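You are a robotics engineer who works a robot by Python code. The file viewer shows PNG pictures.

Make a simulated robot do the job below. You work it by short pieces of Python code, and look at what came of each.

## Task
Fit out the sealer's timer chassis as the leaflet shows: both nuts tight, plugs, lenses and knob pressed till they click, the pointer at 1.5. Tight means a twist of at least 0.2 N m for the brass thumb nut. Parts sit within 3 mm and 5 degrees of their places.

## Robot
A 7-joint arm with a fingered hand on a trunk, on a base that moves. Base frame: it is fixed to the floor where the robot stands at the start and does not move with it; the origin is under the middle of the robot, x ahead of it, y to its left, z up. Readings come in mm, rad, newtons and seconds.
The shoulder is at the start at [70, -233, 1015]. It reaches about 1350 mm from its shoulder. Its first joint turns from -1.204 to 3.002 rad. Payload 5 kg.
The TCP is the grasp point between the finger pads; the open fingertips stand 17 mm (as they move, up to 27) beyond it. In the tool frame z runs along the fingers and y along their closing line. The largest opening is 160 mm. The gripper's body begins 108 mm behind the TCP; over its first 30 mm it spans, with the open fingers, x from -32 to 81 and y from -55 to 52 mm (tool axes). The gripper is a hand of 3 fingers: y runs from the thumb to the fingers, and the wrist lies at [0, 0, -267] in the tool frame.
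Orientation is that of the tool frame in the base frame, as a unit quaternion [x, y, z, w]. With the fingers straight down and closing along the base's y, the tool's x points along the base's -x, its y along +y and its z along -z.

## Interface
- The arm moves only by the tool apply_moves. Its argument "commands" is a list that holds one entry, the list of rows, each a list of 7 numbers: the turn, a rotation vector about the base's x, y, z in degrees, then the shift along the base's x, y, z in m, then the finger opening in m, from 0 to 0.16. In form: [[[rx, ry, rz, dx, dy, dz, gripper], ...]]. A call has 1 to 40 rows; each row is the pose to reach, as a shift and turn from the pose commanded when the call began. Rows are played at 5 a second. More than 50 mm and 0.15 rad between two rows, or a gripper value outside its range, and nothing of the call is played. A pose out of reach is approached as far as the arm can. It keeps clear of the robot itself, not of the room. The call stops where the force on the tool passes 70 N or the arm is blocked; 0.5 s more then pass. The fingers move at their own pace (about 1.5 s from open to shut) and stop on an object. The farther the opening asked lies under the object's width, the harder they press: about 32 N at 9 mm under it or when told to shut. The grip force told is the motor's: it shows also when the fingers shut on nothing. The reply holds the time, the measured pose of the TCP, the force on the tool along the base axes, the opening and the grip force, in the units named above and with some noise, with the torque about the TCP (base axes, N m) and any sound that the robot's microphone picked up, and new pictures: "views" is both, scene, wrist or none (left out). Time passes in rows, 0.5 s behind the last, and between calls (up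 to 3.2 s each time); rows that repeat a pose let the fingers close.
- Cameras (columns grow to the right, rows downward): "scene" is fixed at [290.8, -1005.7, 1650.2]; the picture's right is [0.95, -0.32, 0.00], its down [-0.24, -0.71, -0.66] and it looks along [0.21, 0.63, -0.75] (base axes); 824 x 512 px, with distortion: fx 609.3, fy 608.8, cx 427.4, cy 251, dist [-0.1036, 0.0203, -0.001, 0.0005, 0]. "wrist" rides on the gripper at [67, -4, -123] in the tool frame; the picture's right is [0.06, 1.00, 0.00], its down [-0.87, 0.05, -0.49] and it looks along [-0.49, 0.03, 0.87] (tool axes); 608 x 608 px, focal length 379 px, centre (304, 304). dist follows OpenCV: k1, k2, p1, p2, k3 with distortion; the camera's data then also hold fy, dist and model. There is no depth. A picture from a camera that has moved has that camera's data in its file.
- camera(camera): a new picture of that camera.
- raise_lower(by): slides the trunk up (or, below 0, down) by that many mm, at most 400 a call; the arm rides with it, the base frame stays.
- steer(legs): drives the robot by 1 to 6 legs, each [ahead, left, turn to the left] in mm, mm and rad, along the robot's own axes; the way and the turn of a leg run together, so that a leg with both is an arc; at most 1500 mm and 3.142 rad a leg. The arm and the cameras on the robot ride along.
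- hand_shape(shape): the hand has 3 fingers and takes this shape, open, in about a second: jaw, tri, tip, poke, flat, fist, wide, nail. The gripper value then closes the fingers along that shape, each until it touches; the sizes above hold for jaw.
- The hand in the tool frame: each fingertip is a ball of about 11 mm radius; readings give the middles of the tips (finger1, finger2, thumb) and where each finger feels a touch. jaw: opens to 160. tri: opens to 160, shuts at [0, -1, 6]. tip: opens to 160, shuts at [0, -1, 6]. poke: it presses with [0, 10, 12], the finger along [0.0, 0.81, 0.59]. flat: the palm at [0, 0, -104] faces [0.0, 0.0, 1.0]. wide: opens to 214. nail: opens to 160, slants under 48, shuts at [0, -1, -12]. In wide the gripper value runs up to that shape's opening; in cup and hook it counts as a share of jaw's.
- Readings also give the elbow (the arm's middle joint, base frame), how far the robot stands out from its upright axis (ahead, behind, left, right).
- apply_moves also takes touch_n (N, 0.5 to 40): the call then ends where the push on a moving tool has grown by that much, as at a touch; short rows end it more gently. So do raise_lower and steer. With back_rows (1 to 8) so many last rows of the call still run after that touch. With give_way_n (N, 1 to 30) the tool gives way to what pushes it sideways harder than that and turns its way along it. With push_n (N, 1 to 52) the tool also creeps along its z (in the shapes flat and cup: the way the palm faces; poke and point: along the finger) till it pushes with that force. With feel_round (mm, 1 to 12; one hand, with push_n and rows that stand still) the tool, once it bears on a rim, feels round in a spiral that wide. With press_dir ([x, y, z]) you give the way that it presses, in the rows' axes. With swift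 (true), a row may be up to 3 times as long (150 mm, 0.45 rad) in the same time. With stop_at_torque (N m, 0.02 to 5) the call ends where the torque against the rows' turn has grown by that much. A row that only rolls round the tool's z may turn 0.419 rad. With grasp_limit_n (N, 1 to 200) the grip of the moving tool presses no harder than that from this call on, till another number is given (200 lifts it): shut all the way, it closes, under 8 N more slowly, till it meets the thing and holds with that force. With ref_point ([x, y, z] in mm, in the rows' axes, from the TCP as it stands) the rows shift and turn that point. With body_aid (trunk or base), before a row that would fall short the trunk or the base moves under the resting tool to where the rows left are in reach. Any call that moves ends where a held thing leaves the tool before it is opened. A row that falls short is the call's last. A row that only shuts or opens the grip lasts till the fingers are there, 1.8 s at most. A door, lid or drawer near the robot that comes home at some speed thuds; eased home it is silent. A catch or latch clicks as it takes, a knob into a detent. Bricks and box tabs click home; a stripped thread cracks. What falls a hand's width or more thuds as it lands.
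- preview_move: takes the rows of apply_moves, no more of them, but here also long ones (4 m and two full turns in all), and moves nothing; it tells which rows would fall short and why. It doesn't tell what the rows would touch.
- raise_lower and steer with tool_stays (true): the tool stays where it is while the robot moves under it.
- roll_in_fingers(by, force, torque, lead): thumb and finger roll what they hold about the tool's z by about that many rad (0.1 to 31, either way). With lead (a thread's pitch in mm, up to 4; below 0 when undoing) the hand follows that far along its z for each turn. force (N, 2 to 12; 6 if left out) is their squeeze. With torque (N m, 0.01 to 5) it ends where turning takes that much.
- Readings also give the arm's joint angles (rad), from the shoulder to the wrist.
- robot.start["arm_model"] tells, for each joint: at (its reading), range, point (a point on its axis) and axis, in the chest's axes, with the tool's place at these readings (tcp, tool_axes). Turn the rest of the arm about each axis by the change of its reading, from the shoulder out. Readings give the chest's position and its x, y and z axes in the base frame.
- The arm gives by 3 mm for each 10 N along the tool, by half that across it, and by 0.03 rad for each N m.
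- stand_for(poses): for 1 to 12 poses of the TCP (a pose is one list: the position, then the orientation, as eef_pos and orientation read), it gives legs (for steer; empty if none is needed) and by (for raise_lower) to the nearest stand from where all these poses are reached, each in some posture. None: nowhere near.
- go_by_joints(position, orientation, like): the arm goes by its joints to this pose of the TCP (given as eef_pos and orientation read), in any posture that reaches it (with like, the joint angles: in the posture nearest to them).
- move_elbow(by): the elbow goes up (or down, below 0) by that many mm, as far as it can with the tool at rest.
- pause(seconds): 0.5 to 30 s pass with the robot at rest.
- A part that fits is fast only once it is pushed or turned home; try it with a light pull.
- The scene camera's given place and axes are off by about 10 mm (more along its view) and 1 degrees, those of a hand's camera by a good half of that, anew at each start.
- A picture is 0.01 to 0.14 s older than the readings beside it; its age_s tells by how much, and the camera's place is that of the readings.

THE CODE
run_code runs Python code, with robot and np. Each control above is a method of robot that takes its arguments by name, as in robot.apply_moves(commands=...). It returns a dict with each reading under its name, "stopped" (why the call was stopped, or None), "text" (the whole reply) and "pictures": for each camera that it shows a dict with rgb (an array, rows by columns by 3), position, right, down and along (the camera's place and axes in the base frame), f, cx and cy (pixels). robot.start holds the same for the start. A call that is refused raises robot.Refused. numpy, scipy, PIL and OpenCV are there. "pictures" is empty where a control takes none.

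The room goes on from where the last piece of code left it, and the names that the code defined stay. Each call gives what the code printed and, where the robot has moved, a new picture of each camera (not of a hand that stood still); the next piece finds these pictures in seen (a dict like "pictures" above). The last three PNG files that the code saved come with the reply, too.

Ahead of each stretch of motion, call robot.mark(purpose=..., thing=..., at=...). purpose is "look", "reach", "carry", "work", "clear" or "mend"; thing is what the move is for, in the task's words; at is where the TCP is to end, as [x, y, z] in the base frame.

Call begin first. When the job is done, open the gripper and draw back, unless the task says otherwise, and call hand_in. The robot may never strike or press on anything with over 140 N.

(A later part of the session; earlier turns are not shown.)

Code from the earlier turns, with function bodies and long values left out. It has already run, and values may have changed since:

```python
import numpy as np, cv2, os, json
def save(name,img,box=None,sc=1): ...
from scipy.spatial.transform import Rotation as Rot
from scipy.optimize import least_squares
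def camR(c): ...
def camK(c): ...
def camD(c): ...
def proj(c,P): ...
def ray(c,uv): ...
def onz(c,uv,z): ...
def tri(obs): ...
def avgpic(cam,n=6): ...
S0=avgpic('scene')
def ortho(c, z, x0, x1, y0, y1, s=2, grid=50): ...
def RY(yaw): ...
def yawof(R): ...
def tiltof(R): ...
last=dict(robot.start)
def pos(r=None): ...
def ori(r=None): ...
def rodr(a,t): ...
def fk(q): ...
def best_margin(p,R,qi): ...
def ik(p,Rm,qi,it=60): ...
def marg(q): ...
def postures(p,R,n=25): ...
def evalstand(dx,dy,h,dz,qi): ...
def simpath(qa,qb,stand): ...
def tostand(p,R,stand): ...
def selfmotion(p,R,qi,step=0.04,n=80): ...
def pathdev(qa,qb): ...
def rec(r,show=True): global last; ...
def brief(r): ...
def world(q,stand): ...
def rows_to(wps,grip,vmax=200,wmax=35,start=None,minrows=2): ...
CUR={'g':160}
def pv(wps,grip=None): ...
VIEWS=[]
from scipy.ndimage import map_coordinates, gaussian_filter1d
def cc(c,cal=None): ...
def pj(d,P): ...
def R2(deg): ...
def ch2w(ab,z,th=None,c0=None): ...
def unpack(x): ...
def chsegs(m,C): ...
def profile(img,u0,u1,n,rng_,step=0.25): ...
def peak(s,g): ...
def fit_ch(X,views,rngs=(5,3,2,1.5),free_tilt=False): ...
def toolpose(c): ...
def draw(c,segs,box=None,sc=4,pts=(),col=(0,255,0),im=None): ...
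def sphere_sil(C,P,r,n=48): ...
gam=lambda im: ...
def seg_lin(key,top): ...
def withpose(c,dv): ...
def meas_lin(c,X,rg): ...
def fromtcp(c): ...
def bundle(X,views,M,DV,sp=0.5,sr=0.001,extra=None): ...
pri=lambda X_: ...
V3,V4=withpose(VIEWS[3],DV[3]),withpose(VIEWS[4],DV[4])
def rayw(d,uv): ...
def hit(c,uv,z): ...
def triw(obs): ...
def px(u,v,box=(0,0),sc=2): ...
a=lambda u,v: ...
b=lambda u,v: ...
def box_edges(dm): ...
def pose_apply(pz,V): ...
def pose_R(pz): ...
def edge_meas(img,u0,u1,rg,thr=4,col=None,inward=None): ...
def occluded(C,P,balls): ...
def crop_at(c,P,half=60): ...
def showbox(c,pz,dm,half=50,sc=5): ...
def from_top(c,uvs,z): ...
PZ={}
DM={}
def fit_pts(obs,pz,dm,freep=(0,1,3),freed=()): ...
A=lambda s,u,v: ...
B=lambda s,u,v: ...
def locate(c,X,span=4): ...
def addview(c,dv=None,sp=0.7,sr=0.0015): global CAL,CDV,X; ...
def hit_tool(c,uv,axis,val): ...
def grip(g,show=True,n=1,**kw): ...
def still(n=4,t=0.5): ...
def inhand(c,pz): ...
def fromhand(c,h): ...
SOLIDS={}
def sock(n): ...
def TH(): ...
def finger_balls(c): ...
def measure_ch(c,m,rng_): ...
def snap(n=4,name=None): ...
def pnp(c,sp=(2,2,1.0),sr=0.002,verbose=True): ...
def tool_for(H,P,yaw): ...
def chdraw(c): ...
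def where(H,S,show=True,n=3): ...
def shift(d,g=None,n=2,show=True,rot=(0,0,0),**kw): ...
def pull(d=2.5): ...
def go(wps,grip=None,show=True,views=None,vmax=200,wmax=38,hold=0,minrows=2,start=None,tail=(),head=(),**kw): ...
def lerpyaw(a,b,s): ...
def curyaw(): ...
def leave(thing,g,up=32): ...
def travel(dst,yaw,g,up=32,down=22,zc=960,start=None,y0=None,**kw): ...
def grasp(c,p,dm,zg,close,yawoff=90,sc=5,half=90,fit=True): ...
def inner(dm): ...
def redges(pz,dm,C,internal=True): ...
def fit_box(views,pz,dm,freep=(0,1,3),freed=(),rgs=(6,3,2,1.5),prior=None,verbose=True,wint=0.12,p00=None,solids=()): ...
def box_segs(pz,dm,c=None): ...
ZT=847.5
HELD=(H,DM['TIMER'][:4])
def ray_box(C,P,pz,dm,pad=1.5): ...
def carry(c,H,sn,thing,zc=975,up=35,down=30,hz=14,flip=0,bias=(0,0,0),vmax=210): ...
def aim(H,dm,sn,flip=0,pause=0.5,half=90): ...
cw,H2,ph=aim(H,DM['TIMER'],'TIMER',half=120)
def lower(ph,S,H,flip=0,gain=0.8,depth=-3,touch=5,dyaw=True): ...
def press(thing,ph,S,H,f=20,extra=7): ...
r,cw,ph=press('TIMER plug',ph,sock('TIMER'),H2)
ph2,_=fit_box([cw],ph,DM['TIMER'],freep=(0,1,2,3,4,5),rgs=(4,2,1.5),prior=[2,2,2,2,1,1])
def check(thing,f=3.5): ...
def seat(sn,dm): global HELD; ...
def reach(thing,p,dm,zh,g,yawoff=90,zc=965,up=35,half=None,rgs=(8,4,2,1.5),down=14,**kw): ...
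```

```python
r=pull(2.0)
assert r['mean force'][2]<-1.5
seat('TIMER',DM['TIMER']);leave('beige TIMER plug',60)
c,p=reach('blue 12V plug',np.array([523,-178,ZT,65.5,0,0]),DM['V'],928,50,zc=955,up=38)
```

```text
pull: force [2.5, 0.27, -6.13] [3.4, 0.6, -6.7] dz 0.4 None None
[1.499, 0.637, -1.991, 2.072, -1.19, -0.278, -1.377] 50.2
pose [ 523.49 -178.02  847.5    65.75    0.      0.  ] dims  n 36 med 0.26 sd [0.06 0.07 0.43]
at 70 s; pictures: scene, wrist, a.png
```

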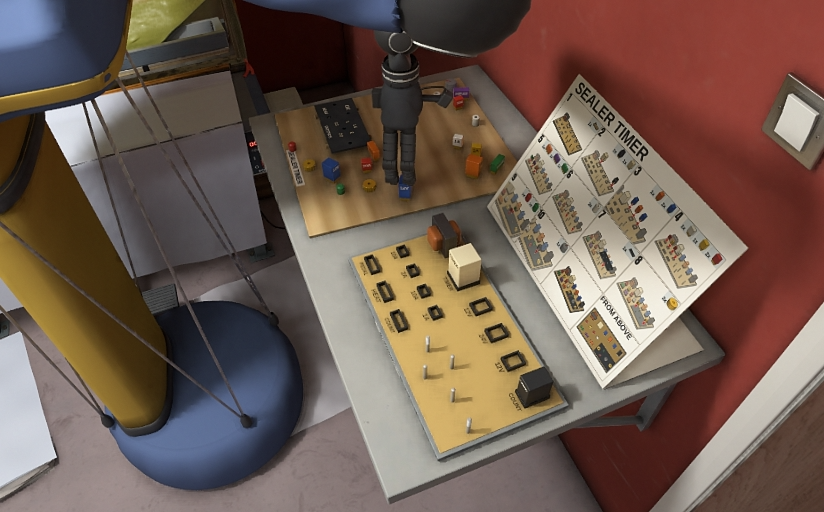

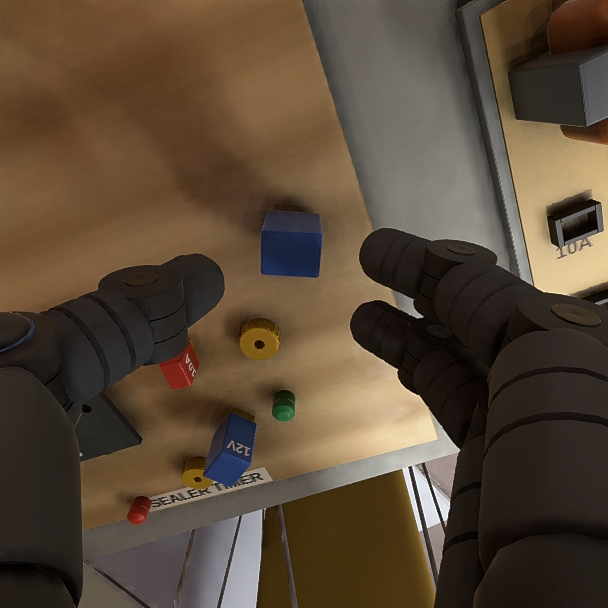

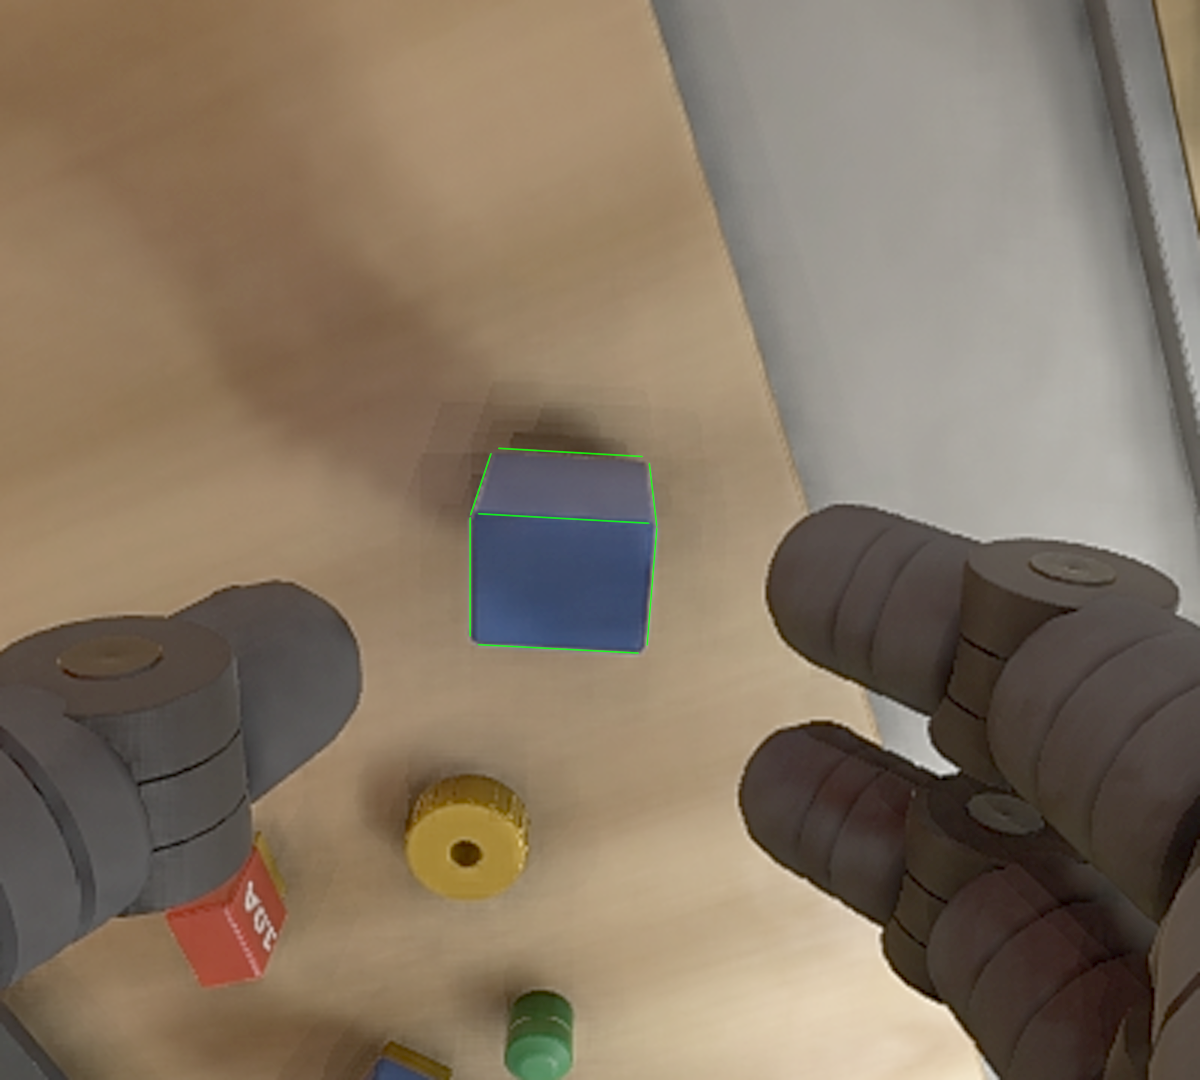

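```python
def grasp(c,p,key,zg,close,yawoff=90,half=80,newdims=False,**kw):
    global HELD
    dm=DM[key];Rg=RY(p[3]+yawoff);st=toolpose(c);mid=(st[0][2]+zg)/2
    r=go([((p[0],p[1],max(mid,st[0][2]-15)),Rg),((p[0],p[1],zg),Rg)],start=st,vmax=80,hold=1,show=False)
    assert not r['stopped'] and 'touch' not in r,r['text']
    c1=snap();p1,_=fit_box([c1],p,dm,rgs=(6,3,2))
    if newdims:
        p1,d1=fit_box([c1],p1,dm,freep=(0,1,2,3),freed=(3,),rgs=(3,2,1.5));dm=DM[key]=d1
    else: p1,_=fit_box([c1],p1,dm,freep=(0,1,2,3),rgs=(2,1.5),prior=[5,5,1,5,1,1])
    h1=inhand(c1,p1);print('before',h1[0],'yaw diff',round((yawof(toolpose(c1)[1])-yawoff-p1[3]+180)%360-180,2))
    assert np.abs(h1[0][:2]).max()<3.5
    grip(close,n=2,**kw)
    c2=snap();p2,_=fit_box([c2],p1,dm,freep=(0,1,2,3,4,5),rgs=(6,3,2,1.5),prior=[3,3,1,3,1.5,1.5]);h2=inhand(c2,p2);print('after',h2[0])
    save('a.png',np.hstack([showbox(c1,p1,dm,half,5),showbox(c2,p2,dm,half,5)]))
    HELD=(h2,dm[:4]);return c2,h2
c,H=grasp(c,p,'V',883,13,newdims=True)
```

```text
pose [ 524.14 -177.61  847.5    66.04    0.      0.  ] dims  n 35 med 0.3 sd [0.05 0.04 0.32]
pose [ 523.91 -177.38  846.88   65.39    0.      0.  ] dims [28.   22.    7.5  43.24  1.3 ] n 41 med 0.13 sd [0.14 0.07 0.44 0.23 0.26]
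before [ 0.175  0.465 35.586] yaw diff 0.25
clock: 73.2 | eef_pos: [524.7, -176.8, 882.4] | contact_force: [-0.5, -0.4, -0.6] | mean force: [0.2, -0.05, -0.06] | torque: [-0.03, -0.01, 0.01] | grip_width: 25.3 | grip_force: 31.8 | shape: tip | fingertips: [[14.9, 20.7, 4.6], [-14.7, 20.4, 5.2], [-0.2, -20.9, 3.2]] | touch: [[10.0, 14.8, 4.8], [-11.7, 14.9, 5.6], [0.2, -13.0, 3.6]] | joint angles: [1.429, 0.623, -2.007, 2.002, -1.141, -0.314, -1.436] | joints allow a turn about the tool's z of: [4.538, -1.571] | stops so far: 1 | yaw 155.51 tilt [-0.224  0.049]
pose [ 525.59 -178.03  849.53   64.54   -2.51   -1.2 ] dims  n 30 med 0.08 sd [0.12 0.17 0.3  0.32 0.32 0.27]
after [ 1.87   0.342 32.908]
at 73 s; pictures: scene, wrist, a.png
```

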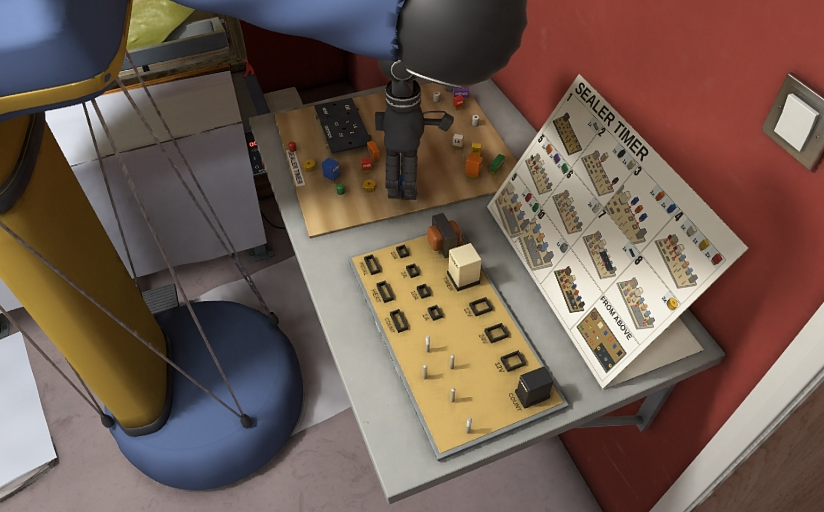

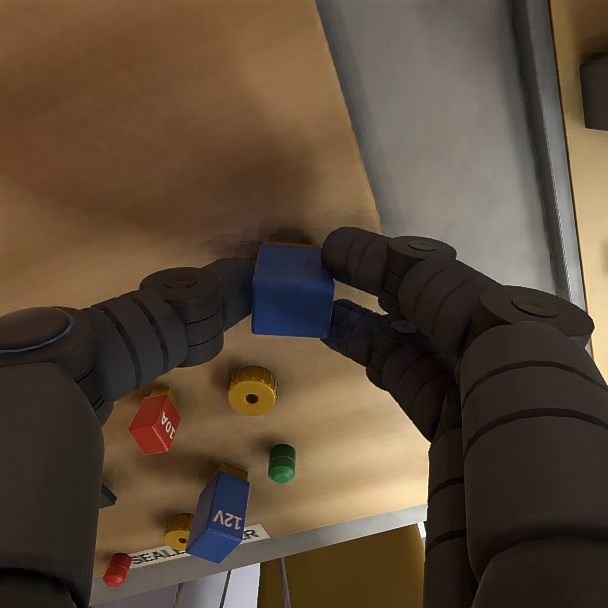

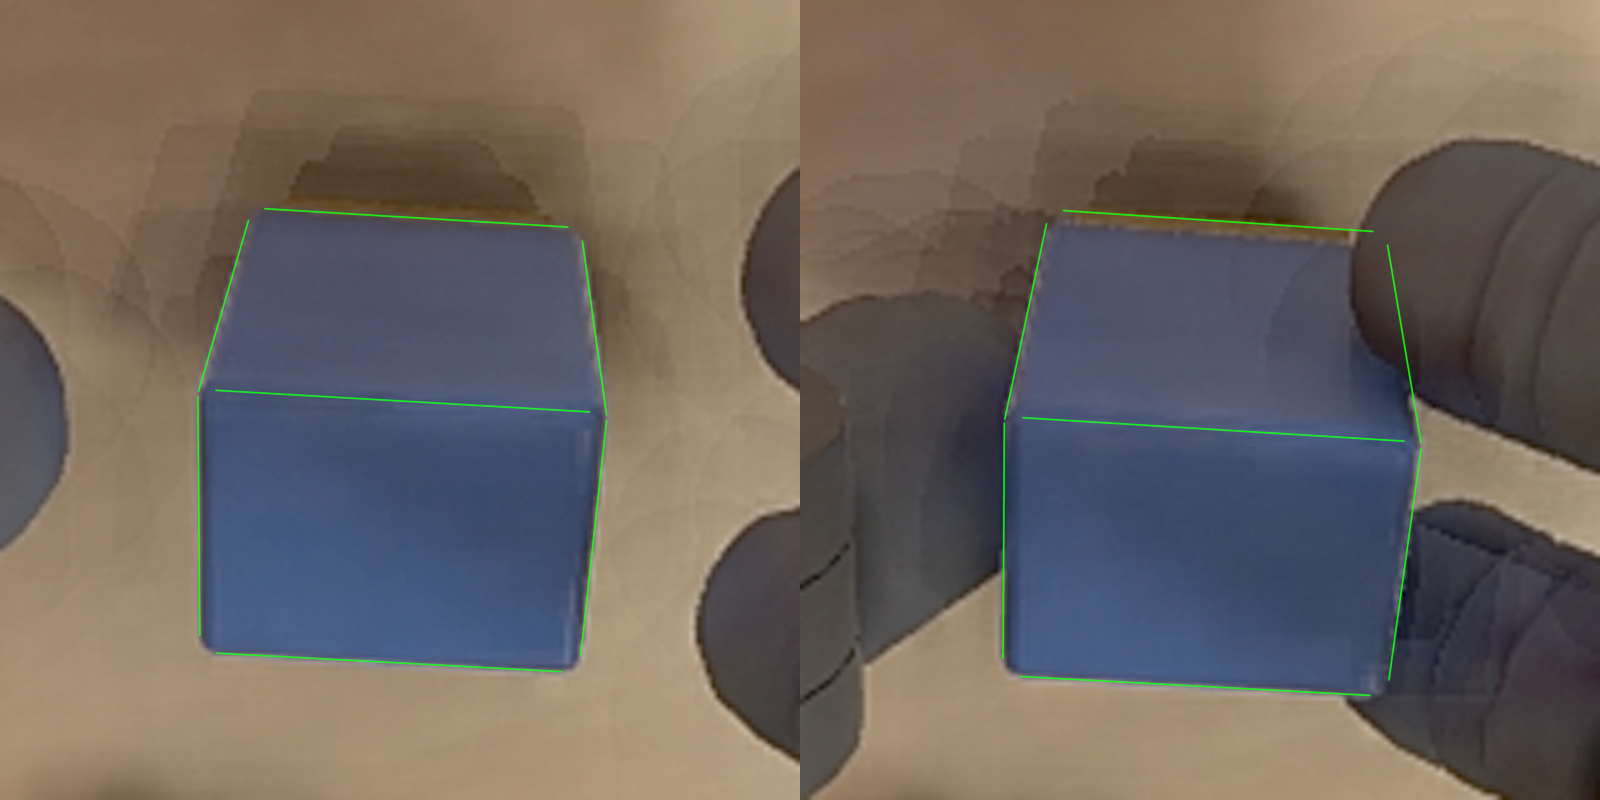

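```python
def edge_meas(img,u0,u1,rg,thr=4,col=None,inward=None):
    t=u1-u0;L=np.linalg.norm(t)
    if L<2: return None
    t=t/L;n=np.array([-t[1],t[0]])
    s,pr=profile(img,u0,u1,n,rg+3)
    if s is None: return None
    I=pr.sum(1,keepdims=True)+40
    F=np.c_[pr/I*3,0.35*np.log(I)]
    gc=np.linalg.norm(gaussian_filter1d(F,3,axis=0,order=1),axis=1)
    g=np.linalg.norm(gaussian_filter1d(pr,2.5,axis=0,order=1)*4,axis=1);k=np.abs(s)<=rg
    p=peak(s[k],(gc*np.exp(-0.5*(s/(1.5*rg))**2))[k]) if rg>2.1 else peak(s[k],gc[k])
    if p is None: return None
    k2=np.abs(s-p)<=1.0;p2=peak(s[k2],g[k2])
    if p2 is not None: p=(p2+p)/2
    if g[k2].max()<thr: return None
    return (u0+u1)/2+p*n,n,g[k2].max()
c1,c2=VIEWS[-2:]
p1,d1=fit_box([c1],[523.9,-177.4,846.9,65.4,0,0],DM['V'],freep=(0,1,2,3),freed=(3,),rgs=(3,2,1.5));DM['V']=d1
p2,_=fit_box([c2],p1,d1,freep=(0,1,2,3,4,5),rgs=(6,3,2,1.5),prior=[3,3,1,3,1.5,1.5]);H=inhand(c2,p2);HELD=(H,d1[:4]);print(H[0])
save('b.png',np.hstack([showbox(c1,p1,d1,70,5),showbox(c2,p2,d1,70,5)]))
r=carry(c2,H,'V1','blue 12V plug',zc=968,down=46,up=38);print(brief(r))
cw,H2,ph=aim(H,DM['V'],'V1',half=120)
```

```text
pose [ 523.48 -177.19  845.6    65.39    0.      0.  ] dims [28.   22.    7.5  43.75  1.3 ] n 36 med 0.12 sd [0.15 0.08 0.46 0.23 0.26]
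pose [ 523.72 -176.5   847.59   64.33   -0.13   -1.87] dims  n 29 med 0.08 sd [0.11 0.21 0.43 0.34 0.36 0.29]
[-0.45  -0.283 34.853]
clock: 76.4 | eef_pos: [560.8, -479.8, 903.4] | contact_force: [0.2, -0.2, -0.7] | torque: [-0.02, -0.01, -0.01] | grip_width: 25.3 | grip_force: 32.2 | shape: tip | fingertips: [[14.9, 20.7, 4.6], [-14.7, 20.4, 5.2], [-0.2, -20.9, 3.2]] | touch: [[10.1, 15.1, 5.2], [-11.6, 14.8, 6.0], [0.4, -13.1, 3.6]] | joint angles: [1.47, 1.054, -1.979, 1.822, -1.129, -0.152, -0.983] | joints allow a turn about the tool's z of: [4.014, -2.094] | stops so far: 1 | yaw 95.59 tilt [-1.941 -0.095]
pnp n 16 dv [ 0.04  -0.005  0.087  0.319 -0.08  -1.11 ] sd [0.116 0.083 0.245] med px 0.11
pose [ 560.14 -478.83  867.07    3.86   -0.73   -0.52] dims  n 26 med 0.17 sd [0.18 0.1  0.22 0.33 0.22 0.28]
   hold [-0.368 -0.411 34.344] was [-0.45  -0.283 34.853] 
   off [ 1.117 -2.922 14.355] yaw -0.25 tilt [-0.732 -0.523] | by old hold [ 0.964 -2.854 13.851]
at 77 s; pictures: scene, wrist, b.png, a.png
```

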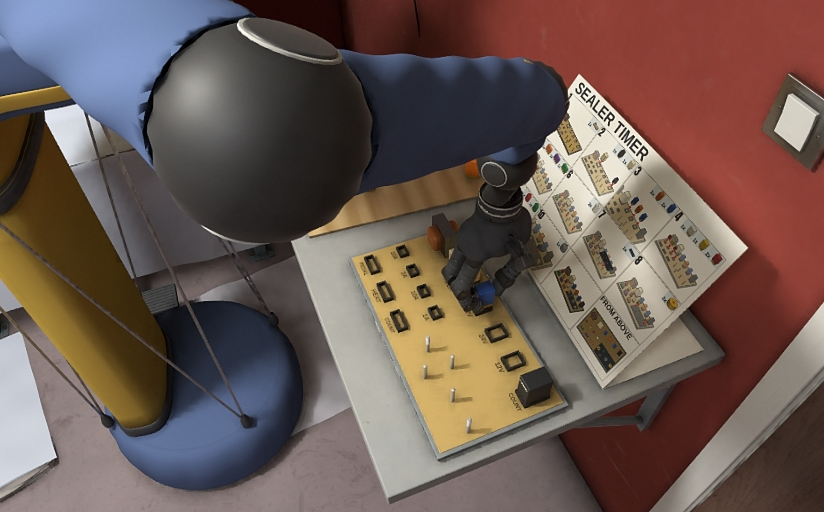

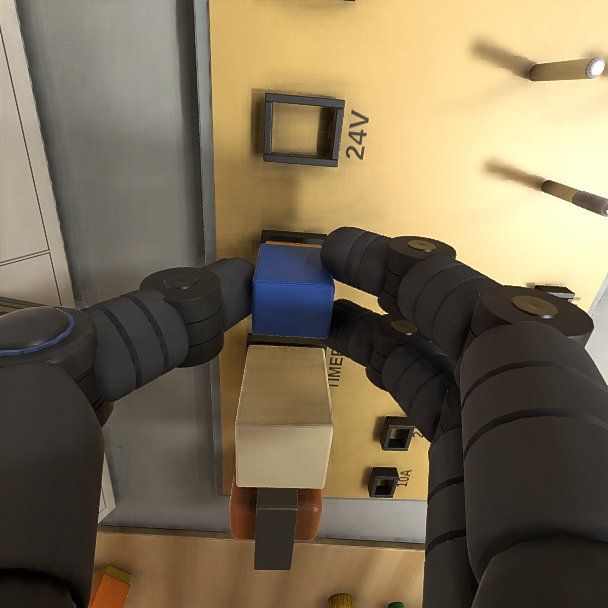

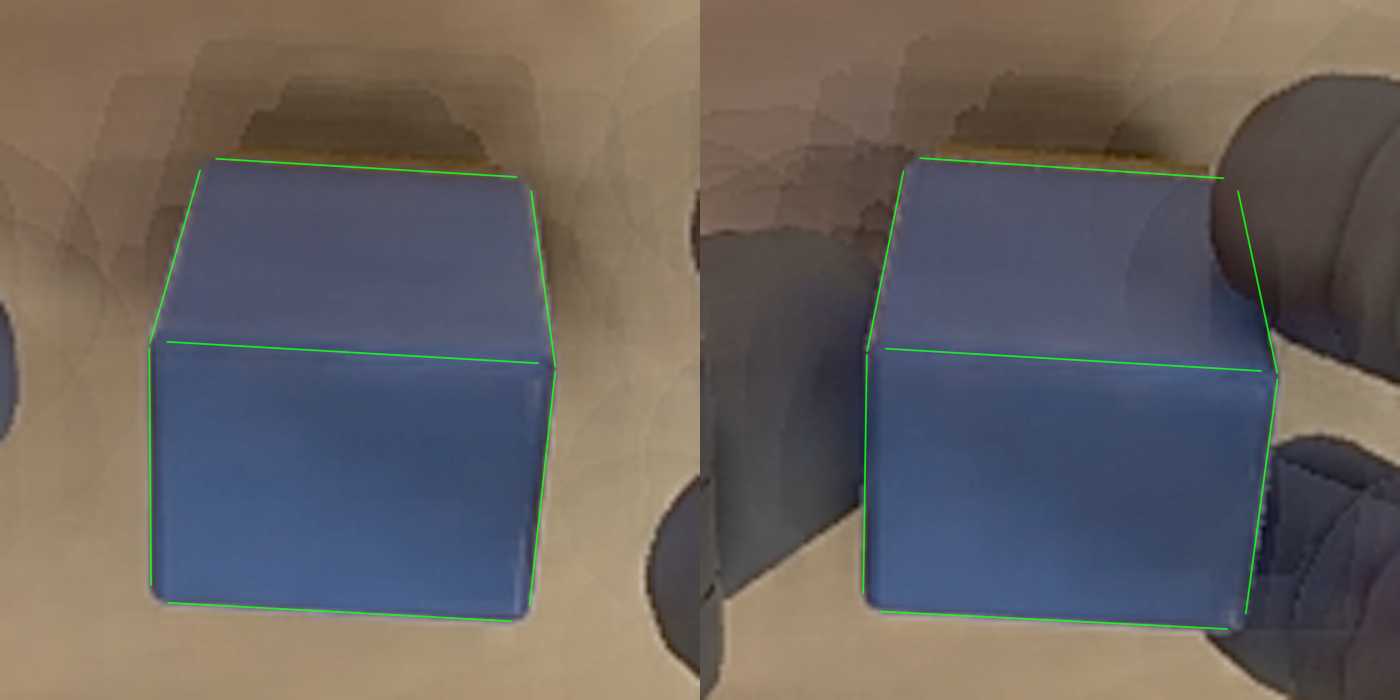

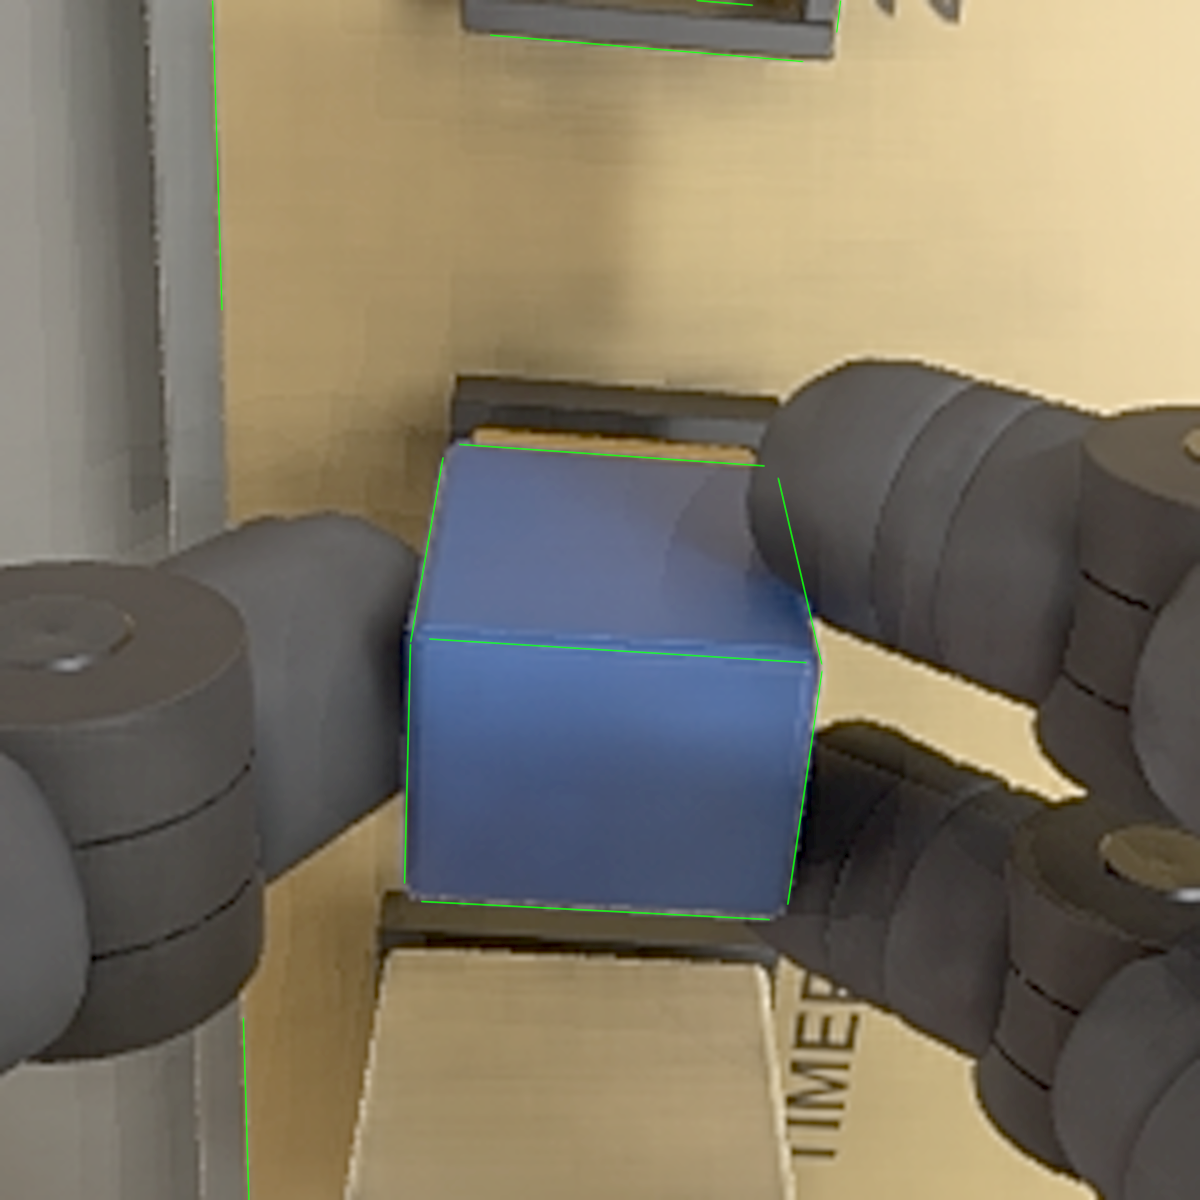

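```python
cw,ph=lower(ph,sock('V1'),H2,gain=0.9)
```

```text
lower: [0.2, -0.1, -0.7] None stopped in row 5: the force on the tool changed by as much as was asked; the commanded pose now lies on the row's line, as far along as the tool got
pnp n 17 dv [ 0.042  0.009  0.032 -0.188 -0.279 -0.281] sd [0.102 0.07  0.206] med px 0.08
   off [-0.666  1.596  7.593] yaw -0.26 tilt [-0.797 -0.57 ] | cam [ 559.35  -474.342  894.931] rd [ 559.7 -474.7  895.7]
at 78 s; pictures: scene, wrist
```

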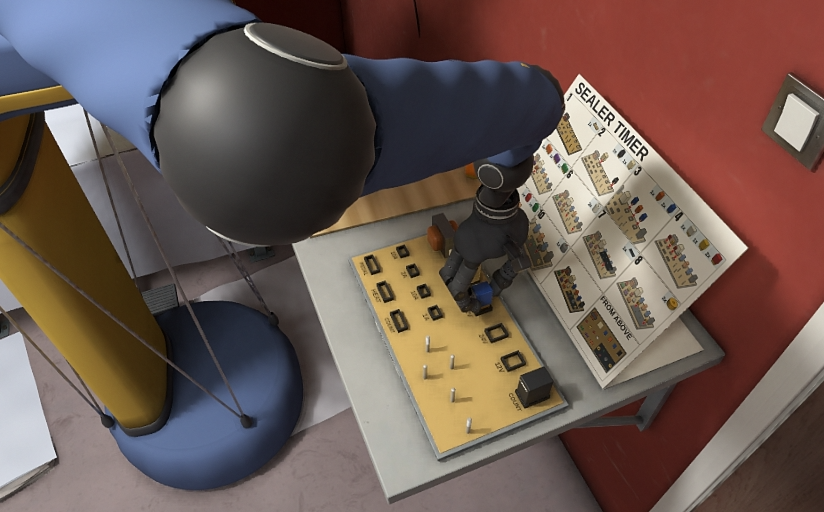

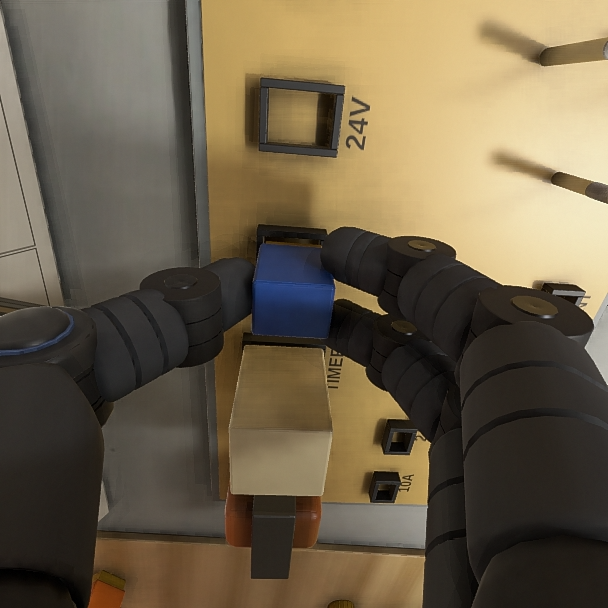

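```python
def feel(thing,S,H,f=18,w=2.5,n=10):
    robot.mark(purpose='work',thing='press the %s till it clicks'%thing,at=[float(v) for v in pos()-[0,0,7]])
    t0=last['clock'];r=robot.apply_moves(commands=[[[0,0,0,0,0,0,CUR['g']/1000]]*n],push_n=f,feel_round=w);rec(r,False)
    print('feel:',round(r['clock']-t0,1),'s',r['contact_force'],r.get('the tool went since the first touch'),r.get('heard'),r['stopped'],r['grip_width'])
    return (r,)+where(H,S)
def seated(cw,ph,dm,S):
    p,_=fit_box([cw],ph,dm,freep=(0,1,2,3,4,5),rgs=(4,2,1.5),prior=[2,2,2,2,1,1],verbose=False);print('   by picture',p[:3]-S,p[3:])
    save('a.png',showbox(cw,p,dm,80,5));return p
r,cw,ph=feel('12V plug',sock('V1'),H2)
p=seated(cw,ph,DM['V'],sock('V1'))
```

```text
feel: 3.8 s [0.5, 0.0, 2.2] [0.4, -0.8, -5.7] snap stopped in row 10: it sank and bears again, or is held from two sides; the commanded pose is now the measured one 25.4
pnp n 16 dv [ 0.056  0.012 -0.018 -0.081 -0.677 -0.743] sd [0.09  0.066 0.195] med px 0.12
   off [ 0.475  0.222 -0.698] yaw -0.16 tilt [-1.367 -0.86 ] | cam [ 560.188 -474.988  887.106] rd [ 560.9 -476.   887.2]
   by picture [0.03  0.134 0.247] [ 4.333  0.023 -0.306]
at 82 s; pictures: scene, wrist, a.png
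```

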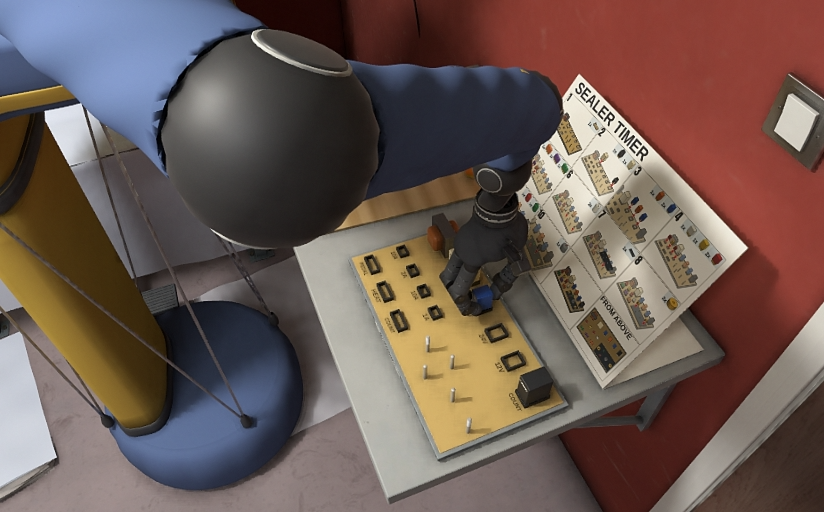

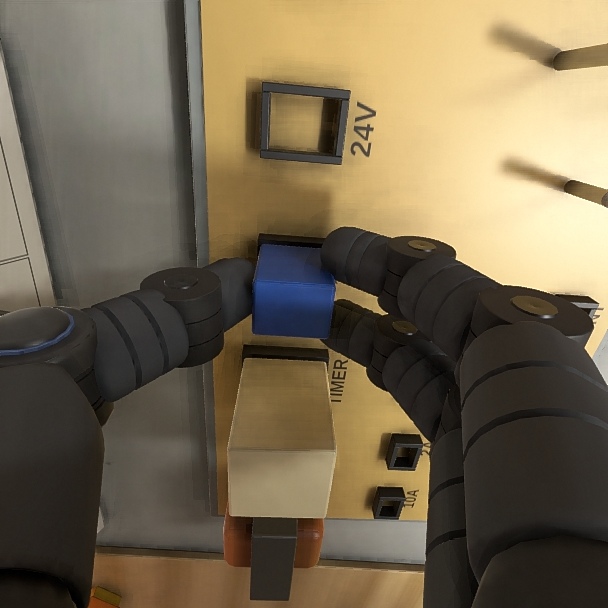

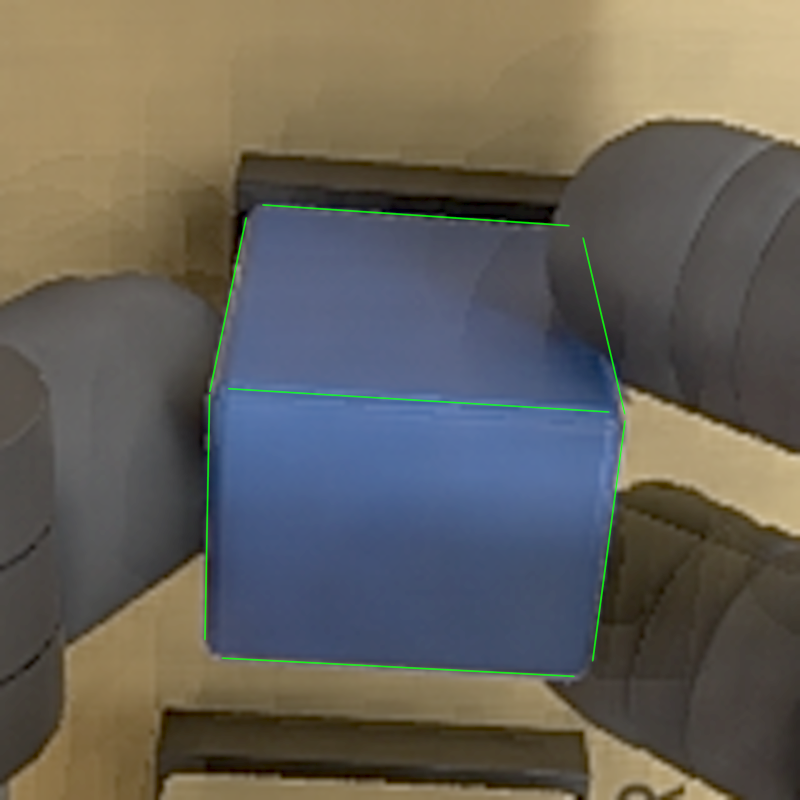

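```python
robot.mark(purpose='work',thing='light pull on the 12V plug',at=[float(v) for v in pos()+[0,0,1]])
r=pull(2.6)
# correct the scene camera on known points
cw3=V3
S_pts=[(np.r_[sock(n)[:2],sock(n)[2]+5],px(u,v,(330,200),4)) for n,(u,v) in dict(TIMER=(535,310),V1=(604,427),V24=(664,532),V2=(733,644),COUNT=(812,775),F1=(291,205),F2=(331,283),F3=(375,364),F4=(421,451),PEDAL=(169,259),HEAT=(220,367),PC=(276,483)).items()]
tb=lambda u,v:px(u,v,(260,55),5)
S_pts+=[(np.array([575.5,-58.5,909.5]),tb(763,368)),(np.array([523.5,-177.5,889.5]),tb(727,623)),(np.array([435.5,-190.6,897.5]),tb(509,682)),(np.array([814.5,-673.5,1113]),(747,247))]
def scam(x,base=S0):
    d=dict(base);R=camR(base)@Rot.from_rotvec(x[:3]).as_matrix().T;d['right'],d['down'],d['along']=R;d['position']=base['position']+x[3:];return d
s=least_squares(lambda x:np.r_[np.concatenate([proj(scam(x),P)[0]-u for P,u in S_pts])/0.5,x[:3]/0.02,x[3:]/12],np.zeros(6));SX=s.x;print(SX,np.abs(s.fun).max())
SC=scam(SX)
print('table',onz(SC,[(477,65),(724,353),(388,497),(255,116)],842),'leaflet',triw([(V3,px(493,789)),(SC,(487.5,207))]))
b=lambda u,v:(V3,px(u,v,(225,365),5))
for nm,o1,o2 in[('24V',b(312,590),tb(1073,513)),('2A',b(342,698),tb(1085,450)),('1A',b(521,753),tb(993,405)),('PEDAL',b(122,604),tb(1188,522)),('sp1',b(426,917),tb(1079,310)),('sp2',b(789,1052),tb(884,192)),('10A',b(603,1050),tb(993,217)),('HEAT',b(601,1112),tb(1007,170)),('knob',b(697,1148),tb(953,133))]:
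    P,e=triw([o1,(SC,o2)]);print(nm,P,np.abs(e).max().round(2))
save('a.png',np.hstack([ortho(cc(V3),889,640,790,-200,170,3,25)[:, :],]))
save('b.png',ortho(cc(V3),876,640,790,-200,170,4,25))
```

```text
pull: force [2.67, 0.85, -5.64] [2.3, 0.8, -5.8] dz 0.7 None None
[ 0.006  0.015  0.004 11.947 -3.445  4.763] 2.1705775668260685
table [[ 829.041  221.491  842.   ]
 [ 891.6   -679.707  842.   ]
 [ 330.21  -719.876  842.   ]
 [ 278.344  197.37   842.   ]] leaflet (array([ 663.508, -251.276,  842.821]), [array([ 0.471, -1.941]), array([ 0.382, -0.999])])
24V [ 666.973 -165.154  894.729] 0.34
2A [ 691.345 -116.975  883.338] 0.56
1A [664.87  -82.39  887.053] 0.21
PEDAL [ 713.524 -170.626  882.89 ] 1.23
sp1 [725.443 -24.881 880.035] 0.17
sp2 [678.201  88.715 877.568] 0.71
10A [710.886  39.989 888.249] 0.14
HEAT [732.88   80.173 882.32 ] 0.27
knob [723.124 121.467 878.323] 0.89
at 83 s; pictures: scene, wrist, a.png, b.png
```

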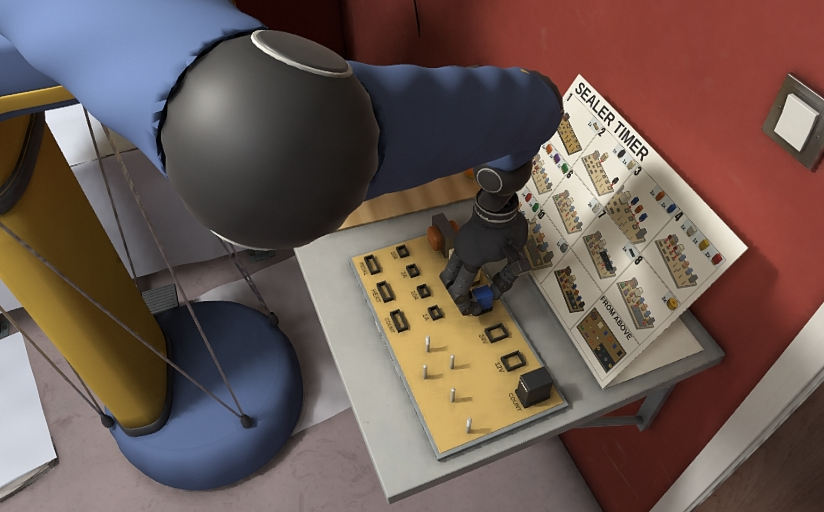

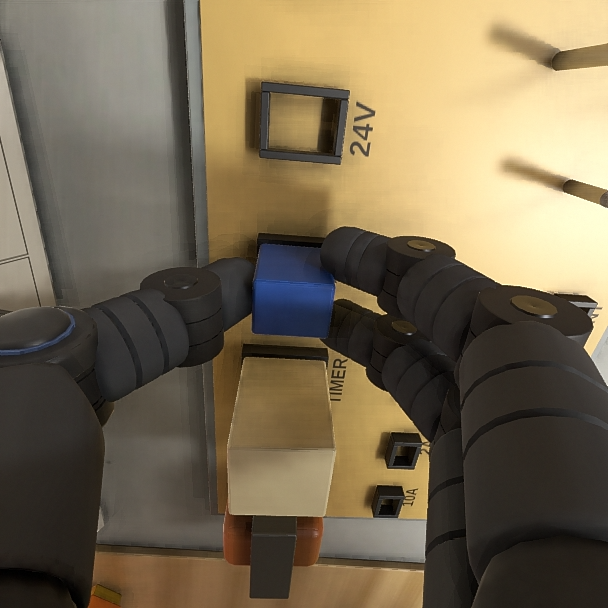

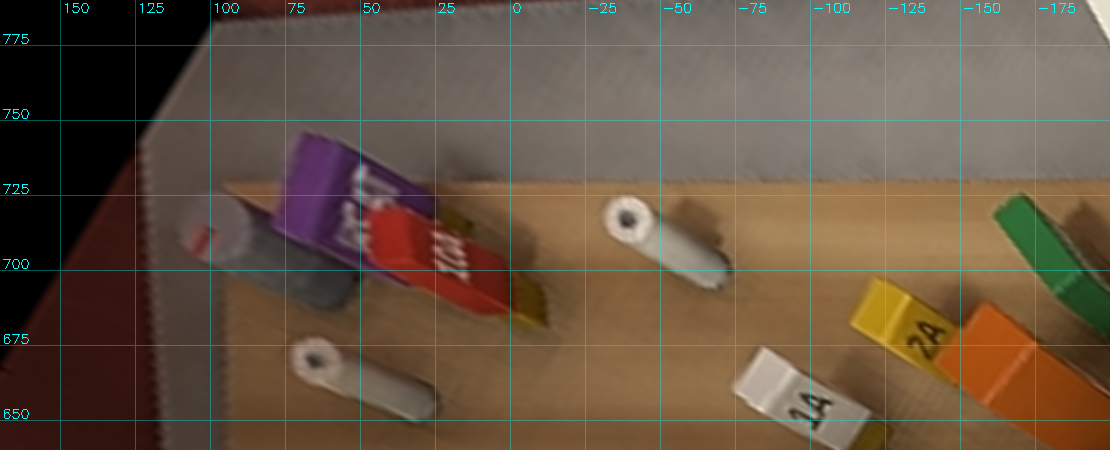

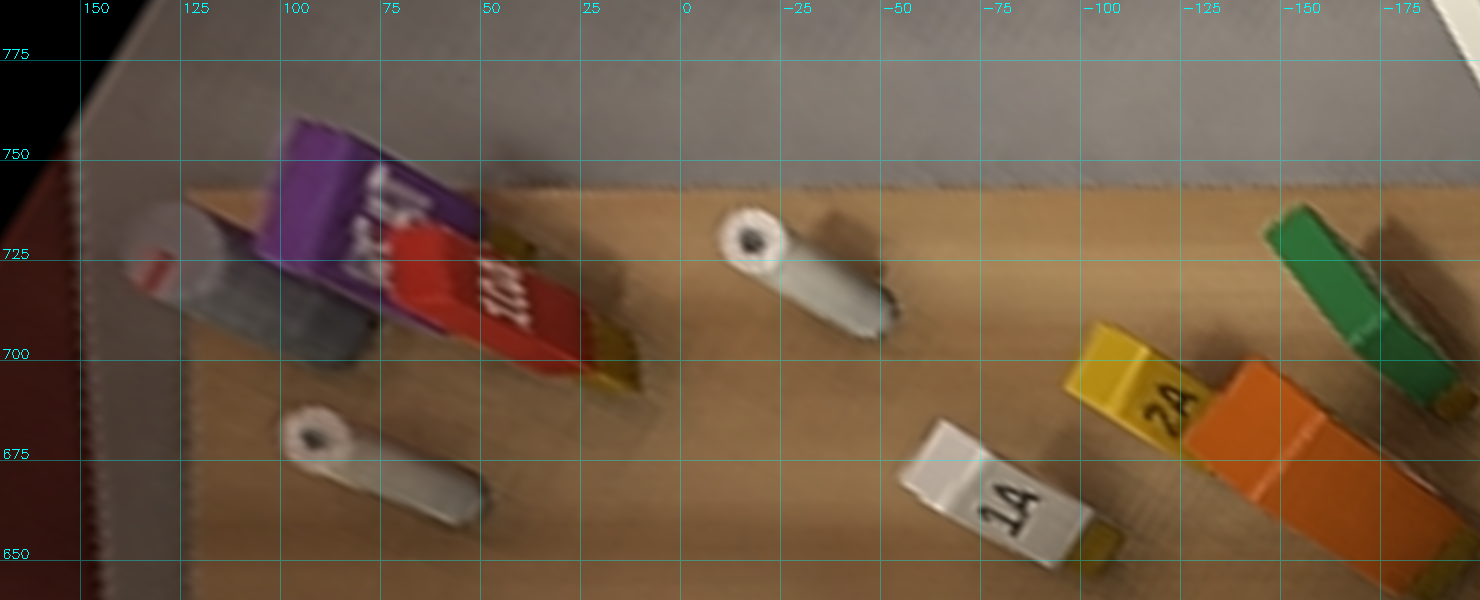

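```python
for i,v in enumerate(VIEWS): print(i,v['tp'],round(yawof(v['tR'])),end=' ; ')
v5=VIEWS[5];vT=[v for v in VIEWS if abs(v['tp'][2]-946)<3 and v['tp'][1]>-70][0];vV=[v for v in VIEWS if abs(v['tp'][2]-928)<4 and abs(v['tp'][1]+178)<6][0]
print()
Q=lambda s,u,v:(v5,s,px(u,v,(0,0),2.5))
p,q=fit_pts([A((-1,-1,1),326,815),A((-1,1,1),423,858),A((1,1,1),384,909),A((1,-1,1),287,856),A((-1,-1,0),348,735),A((-1,1,0),440,778),B((-1,-1,1),1285,405),B((1,-1,1),1299,445),B((-1,-1,0),1243,325),B((-1,1,0),1330,303),Q((1,-1,1),106,493),Q((1,1,1),141,587),Q((-1,1,1),202,584)],[471,-82,ZT,70,0,0],[14,20,7.5,33],freed=(0,1,3))
PZ['10A_a'],DM['F']=fit_box([V3,V4,v5],p,[14,20,7.5,q[3],1.0],freed=(3,),rgs=(2,1.5))
T=lambda s,u,v:(vT,s,px(u,v))
p,q=fit_pts([T((-1,1,1),587,720),T((-1,-1,1),686,674),T((1,-1,1),703,704),T((1,1,1),607,747),T((-1,-1,0),680,643),T((-1,1,0),586,685),A((1,-1,1),198,890),A((-1,-1,1),124,873),A((-1,1,1),72,1017),A((1,1,1),153,1035)],[500,-42,ZT,180,0,0],[14,36,7.5,30],freed=(0,1,3))
PZ['PC'],DM['P']=fit_box([V3,V4,vT],p,[14,36,7.5,q[3],1.0],freed=(3,),rgs=(2,1.5))
p,d_,w_=from_top(V3,[px(u,v,(225,365),5) for u,v in[(254,553),(241,619),(372,626),(379,560)]],889.5);print(p,d_,w_)
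PZ['V24'],_=fit_box([V3],p,DM['V'],rgs=(3,2,1.5))
p,d_,w_=from_top(V4,[px(u,v,(150,200),5) for u,v in[(665,1012),(787,1005),(808,1124),(688,1134)]],889.5);print(p,d_,w_)
PZ['V_b'],_=fit_box([V4,vV],p,DM['V'],rgs=(3,2,1.5))
zf=ZT+DM['F'][3]-.5;zp=ZT+DM['P'][3]-.5
for k,dk,z,pts in[('2A','F',zf,[(298,681),(384,679),(384,714),(304,717)]),('1A','F',zf,[(482,737),(565,737),(560,771),(479,768)]),('10A_b','F',zf,[(563,1050),(622,1022),(644,1052),(592,1073)]),('PEDAL','P',zp,[(110,553),(72,641),(124,653),(166,563)]),('HEAT','P',zp,[(533,1101),(663,1092),(663,1122),(540,1133)])]:
    p,d_,w_=from_top(V3,[px(u,v,(225,365),5) for u,v in pts],z);print(k,p,round(d_,1),round(w_,1))
    PZ[k],_=fit_box([V3],p,DM[dk],rgs=(2,1.5),prior=[2,2,1,5,1,1])
KD={'10A_a':'F','10A_b':'F','2A':'F','1A':'F','PEDAL':'P','HEAT':'P','PC':'P','V24':'V','V_b':'V'}
save('a.png',gam(draw(V3,sum([box_segs(PZ[k],DM[KD[k]],V3) for k in KD],[]),(225,365,505,608),5)))
save('b.png',gam(draw(vT,sum([box_segs(PZ[k],DM[KD[k]],vT) for k in KD],[]),(160,0,480,500),2.5)))
```

```text
0 [ 617.8 -737.9 1150.1] 0 ; 1 [ 521.2 -762.8 1149.1] -3 ; 2 [ 473.9 -599.5 1059.4] 0 ; 3 [ 505.7 -400.5 1020.6] 55 ; 4 [ 479.  -233.7 1001.6] 115 ; 5 [ 436.3 -191.   939.4] 165 ; 6 [ 465.9 -185.2  889. ] 166 ; 7 [ 465.9 -185.2  888.9] 166 ; 8 [ 569.8 -647.6  915. ] 95 ; 9 [ 573.7 -650.6  900.5] 94 ; 10 [ 570.2 -647.9  902.1] 94 ; 11 [ 572.7 -647.3  900.9] 94 ; 12 [ 572.  -649.1  893.2] 94 ; 13 [ 571.9 -649.3  893.5] 94 ; 14 [576.4 -62.2 946.9] 151 ; 15 [575.8 -56.4 898.7] 153 ; 16 [575.9 -56.4 898.3] 153 ; 17 [ 556.1 -407.6  917. ] 95 ; 18 [ 557.  -406.7  909. ] 95 ; 19 [ 555.3 -407.   901.9] 95 ; 20 [ 522.8 -177.8  930.7] 156 ; 21 [ 524.7 -176.6  882.4] 156 ; 22 [ 524.7 -176.8  882.4] 156 ; 23 [ 561.3 -479.6  903.3] 96 ; 24 [ 559.7 -474.7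  895.7] 95 ; 25 [ 560.9 -476.   887.2] 96 ; 
pts [471.308 -80.517 847.5    81.391   0.      0.   ] [12.781 18.399  7.5   29.042] 1.48
pose [471.99 -79.69 847.5   82.53   0.     0.  ] dims [14.   20.    7.5  28.34  1.  ] n 42 med 0.1 sd [0.07 0.09 0.61 0.16]
pts [495.426 -41.431 847.5   184.636   0.      0.   ] [ 13.009 -35.872   7.5    27.127] 1.08
pose [496.01 -42.19 847.5  184.81   0.     0.  ] dims [14.   36.    7.5  27.46  1.  ] n 29 med 0.11 sd [0.19 0.13 0.51 0.29]
[ 671.452 -158.613  847.5    143.211    0.       0.   ] 27.00909957636868 22.0042120234546
pose [ 671.75 -160.57  847.5   137.83    0.      0.  ] dims  n 15 med 0.23 sd [0.27 0.33 1.91]
[398.31  -81.242 847.5   125.328   0.      0.   ] 28.047262982202344 20.301856750944015
pose [398.62 -81.74 847.5  126.32   0.     0.  ] dims  n 48 med 0.19 sd [0.1  0.09 0.41]
2A [ 698.38  -105.505  847.5     60.137    0.       0.   ] 13.5 19.9
pose [ 698.84 -107.15  847.5    60.59    0.      0.  ] dims  n 10 med 0.11 sd [0.39 0.47 2.72]
1A [673.913 -64.813 847.5    55.681   0.      0.   ] 13.0 19.6
pose [673.05 -65.29 847.5   59.72   0.     0.  ] dims  n 12 med 0.17 sd [0.26 0.39 1.92]
10A_b [722.704  64.701 847.5    87.096   0.      0.   ] 15.9 21.1
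pose [724.03  65.45 847.5   86.63   0.     0.  ] dims  n 8 med 0.1 sd [0.29 0.51 4.04]
PEDAL [ 723.135 -160.193  847.5    129.85     0.       0.   ] 12.4 32.8
pose [ 722.38 -159.93  847.5   131.16    0.      0.  ] dims  n 12 med 0.1 sd [0.4  0.41 0.69]
HEAT [741.442  95.553 847.5    64.22    0.      0.   ] 17.6 36.6
pose [742.86  97.28 847.5   71.96   0.     0.  ] dims  n 12 med 0.1 sd [0.27 0.4  2.13]
at 83 s; pictures: a.png, b.png
```

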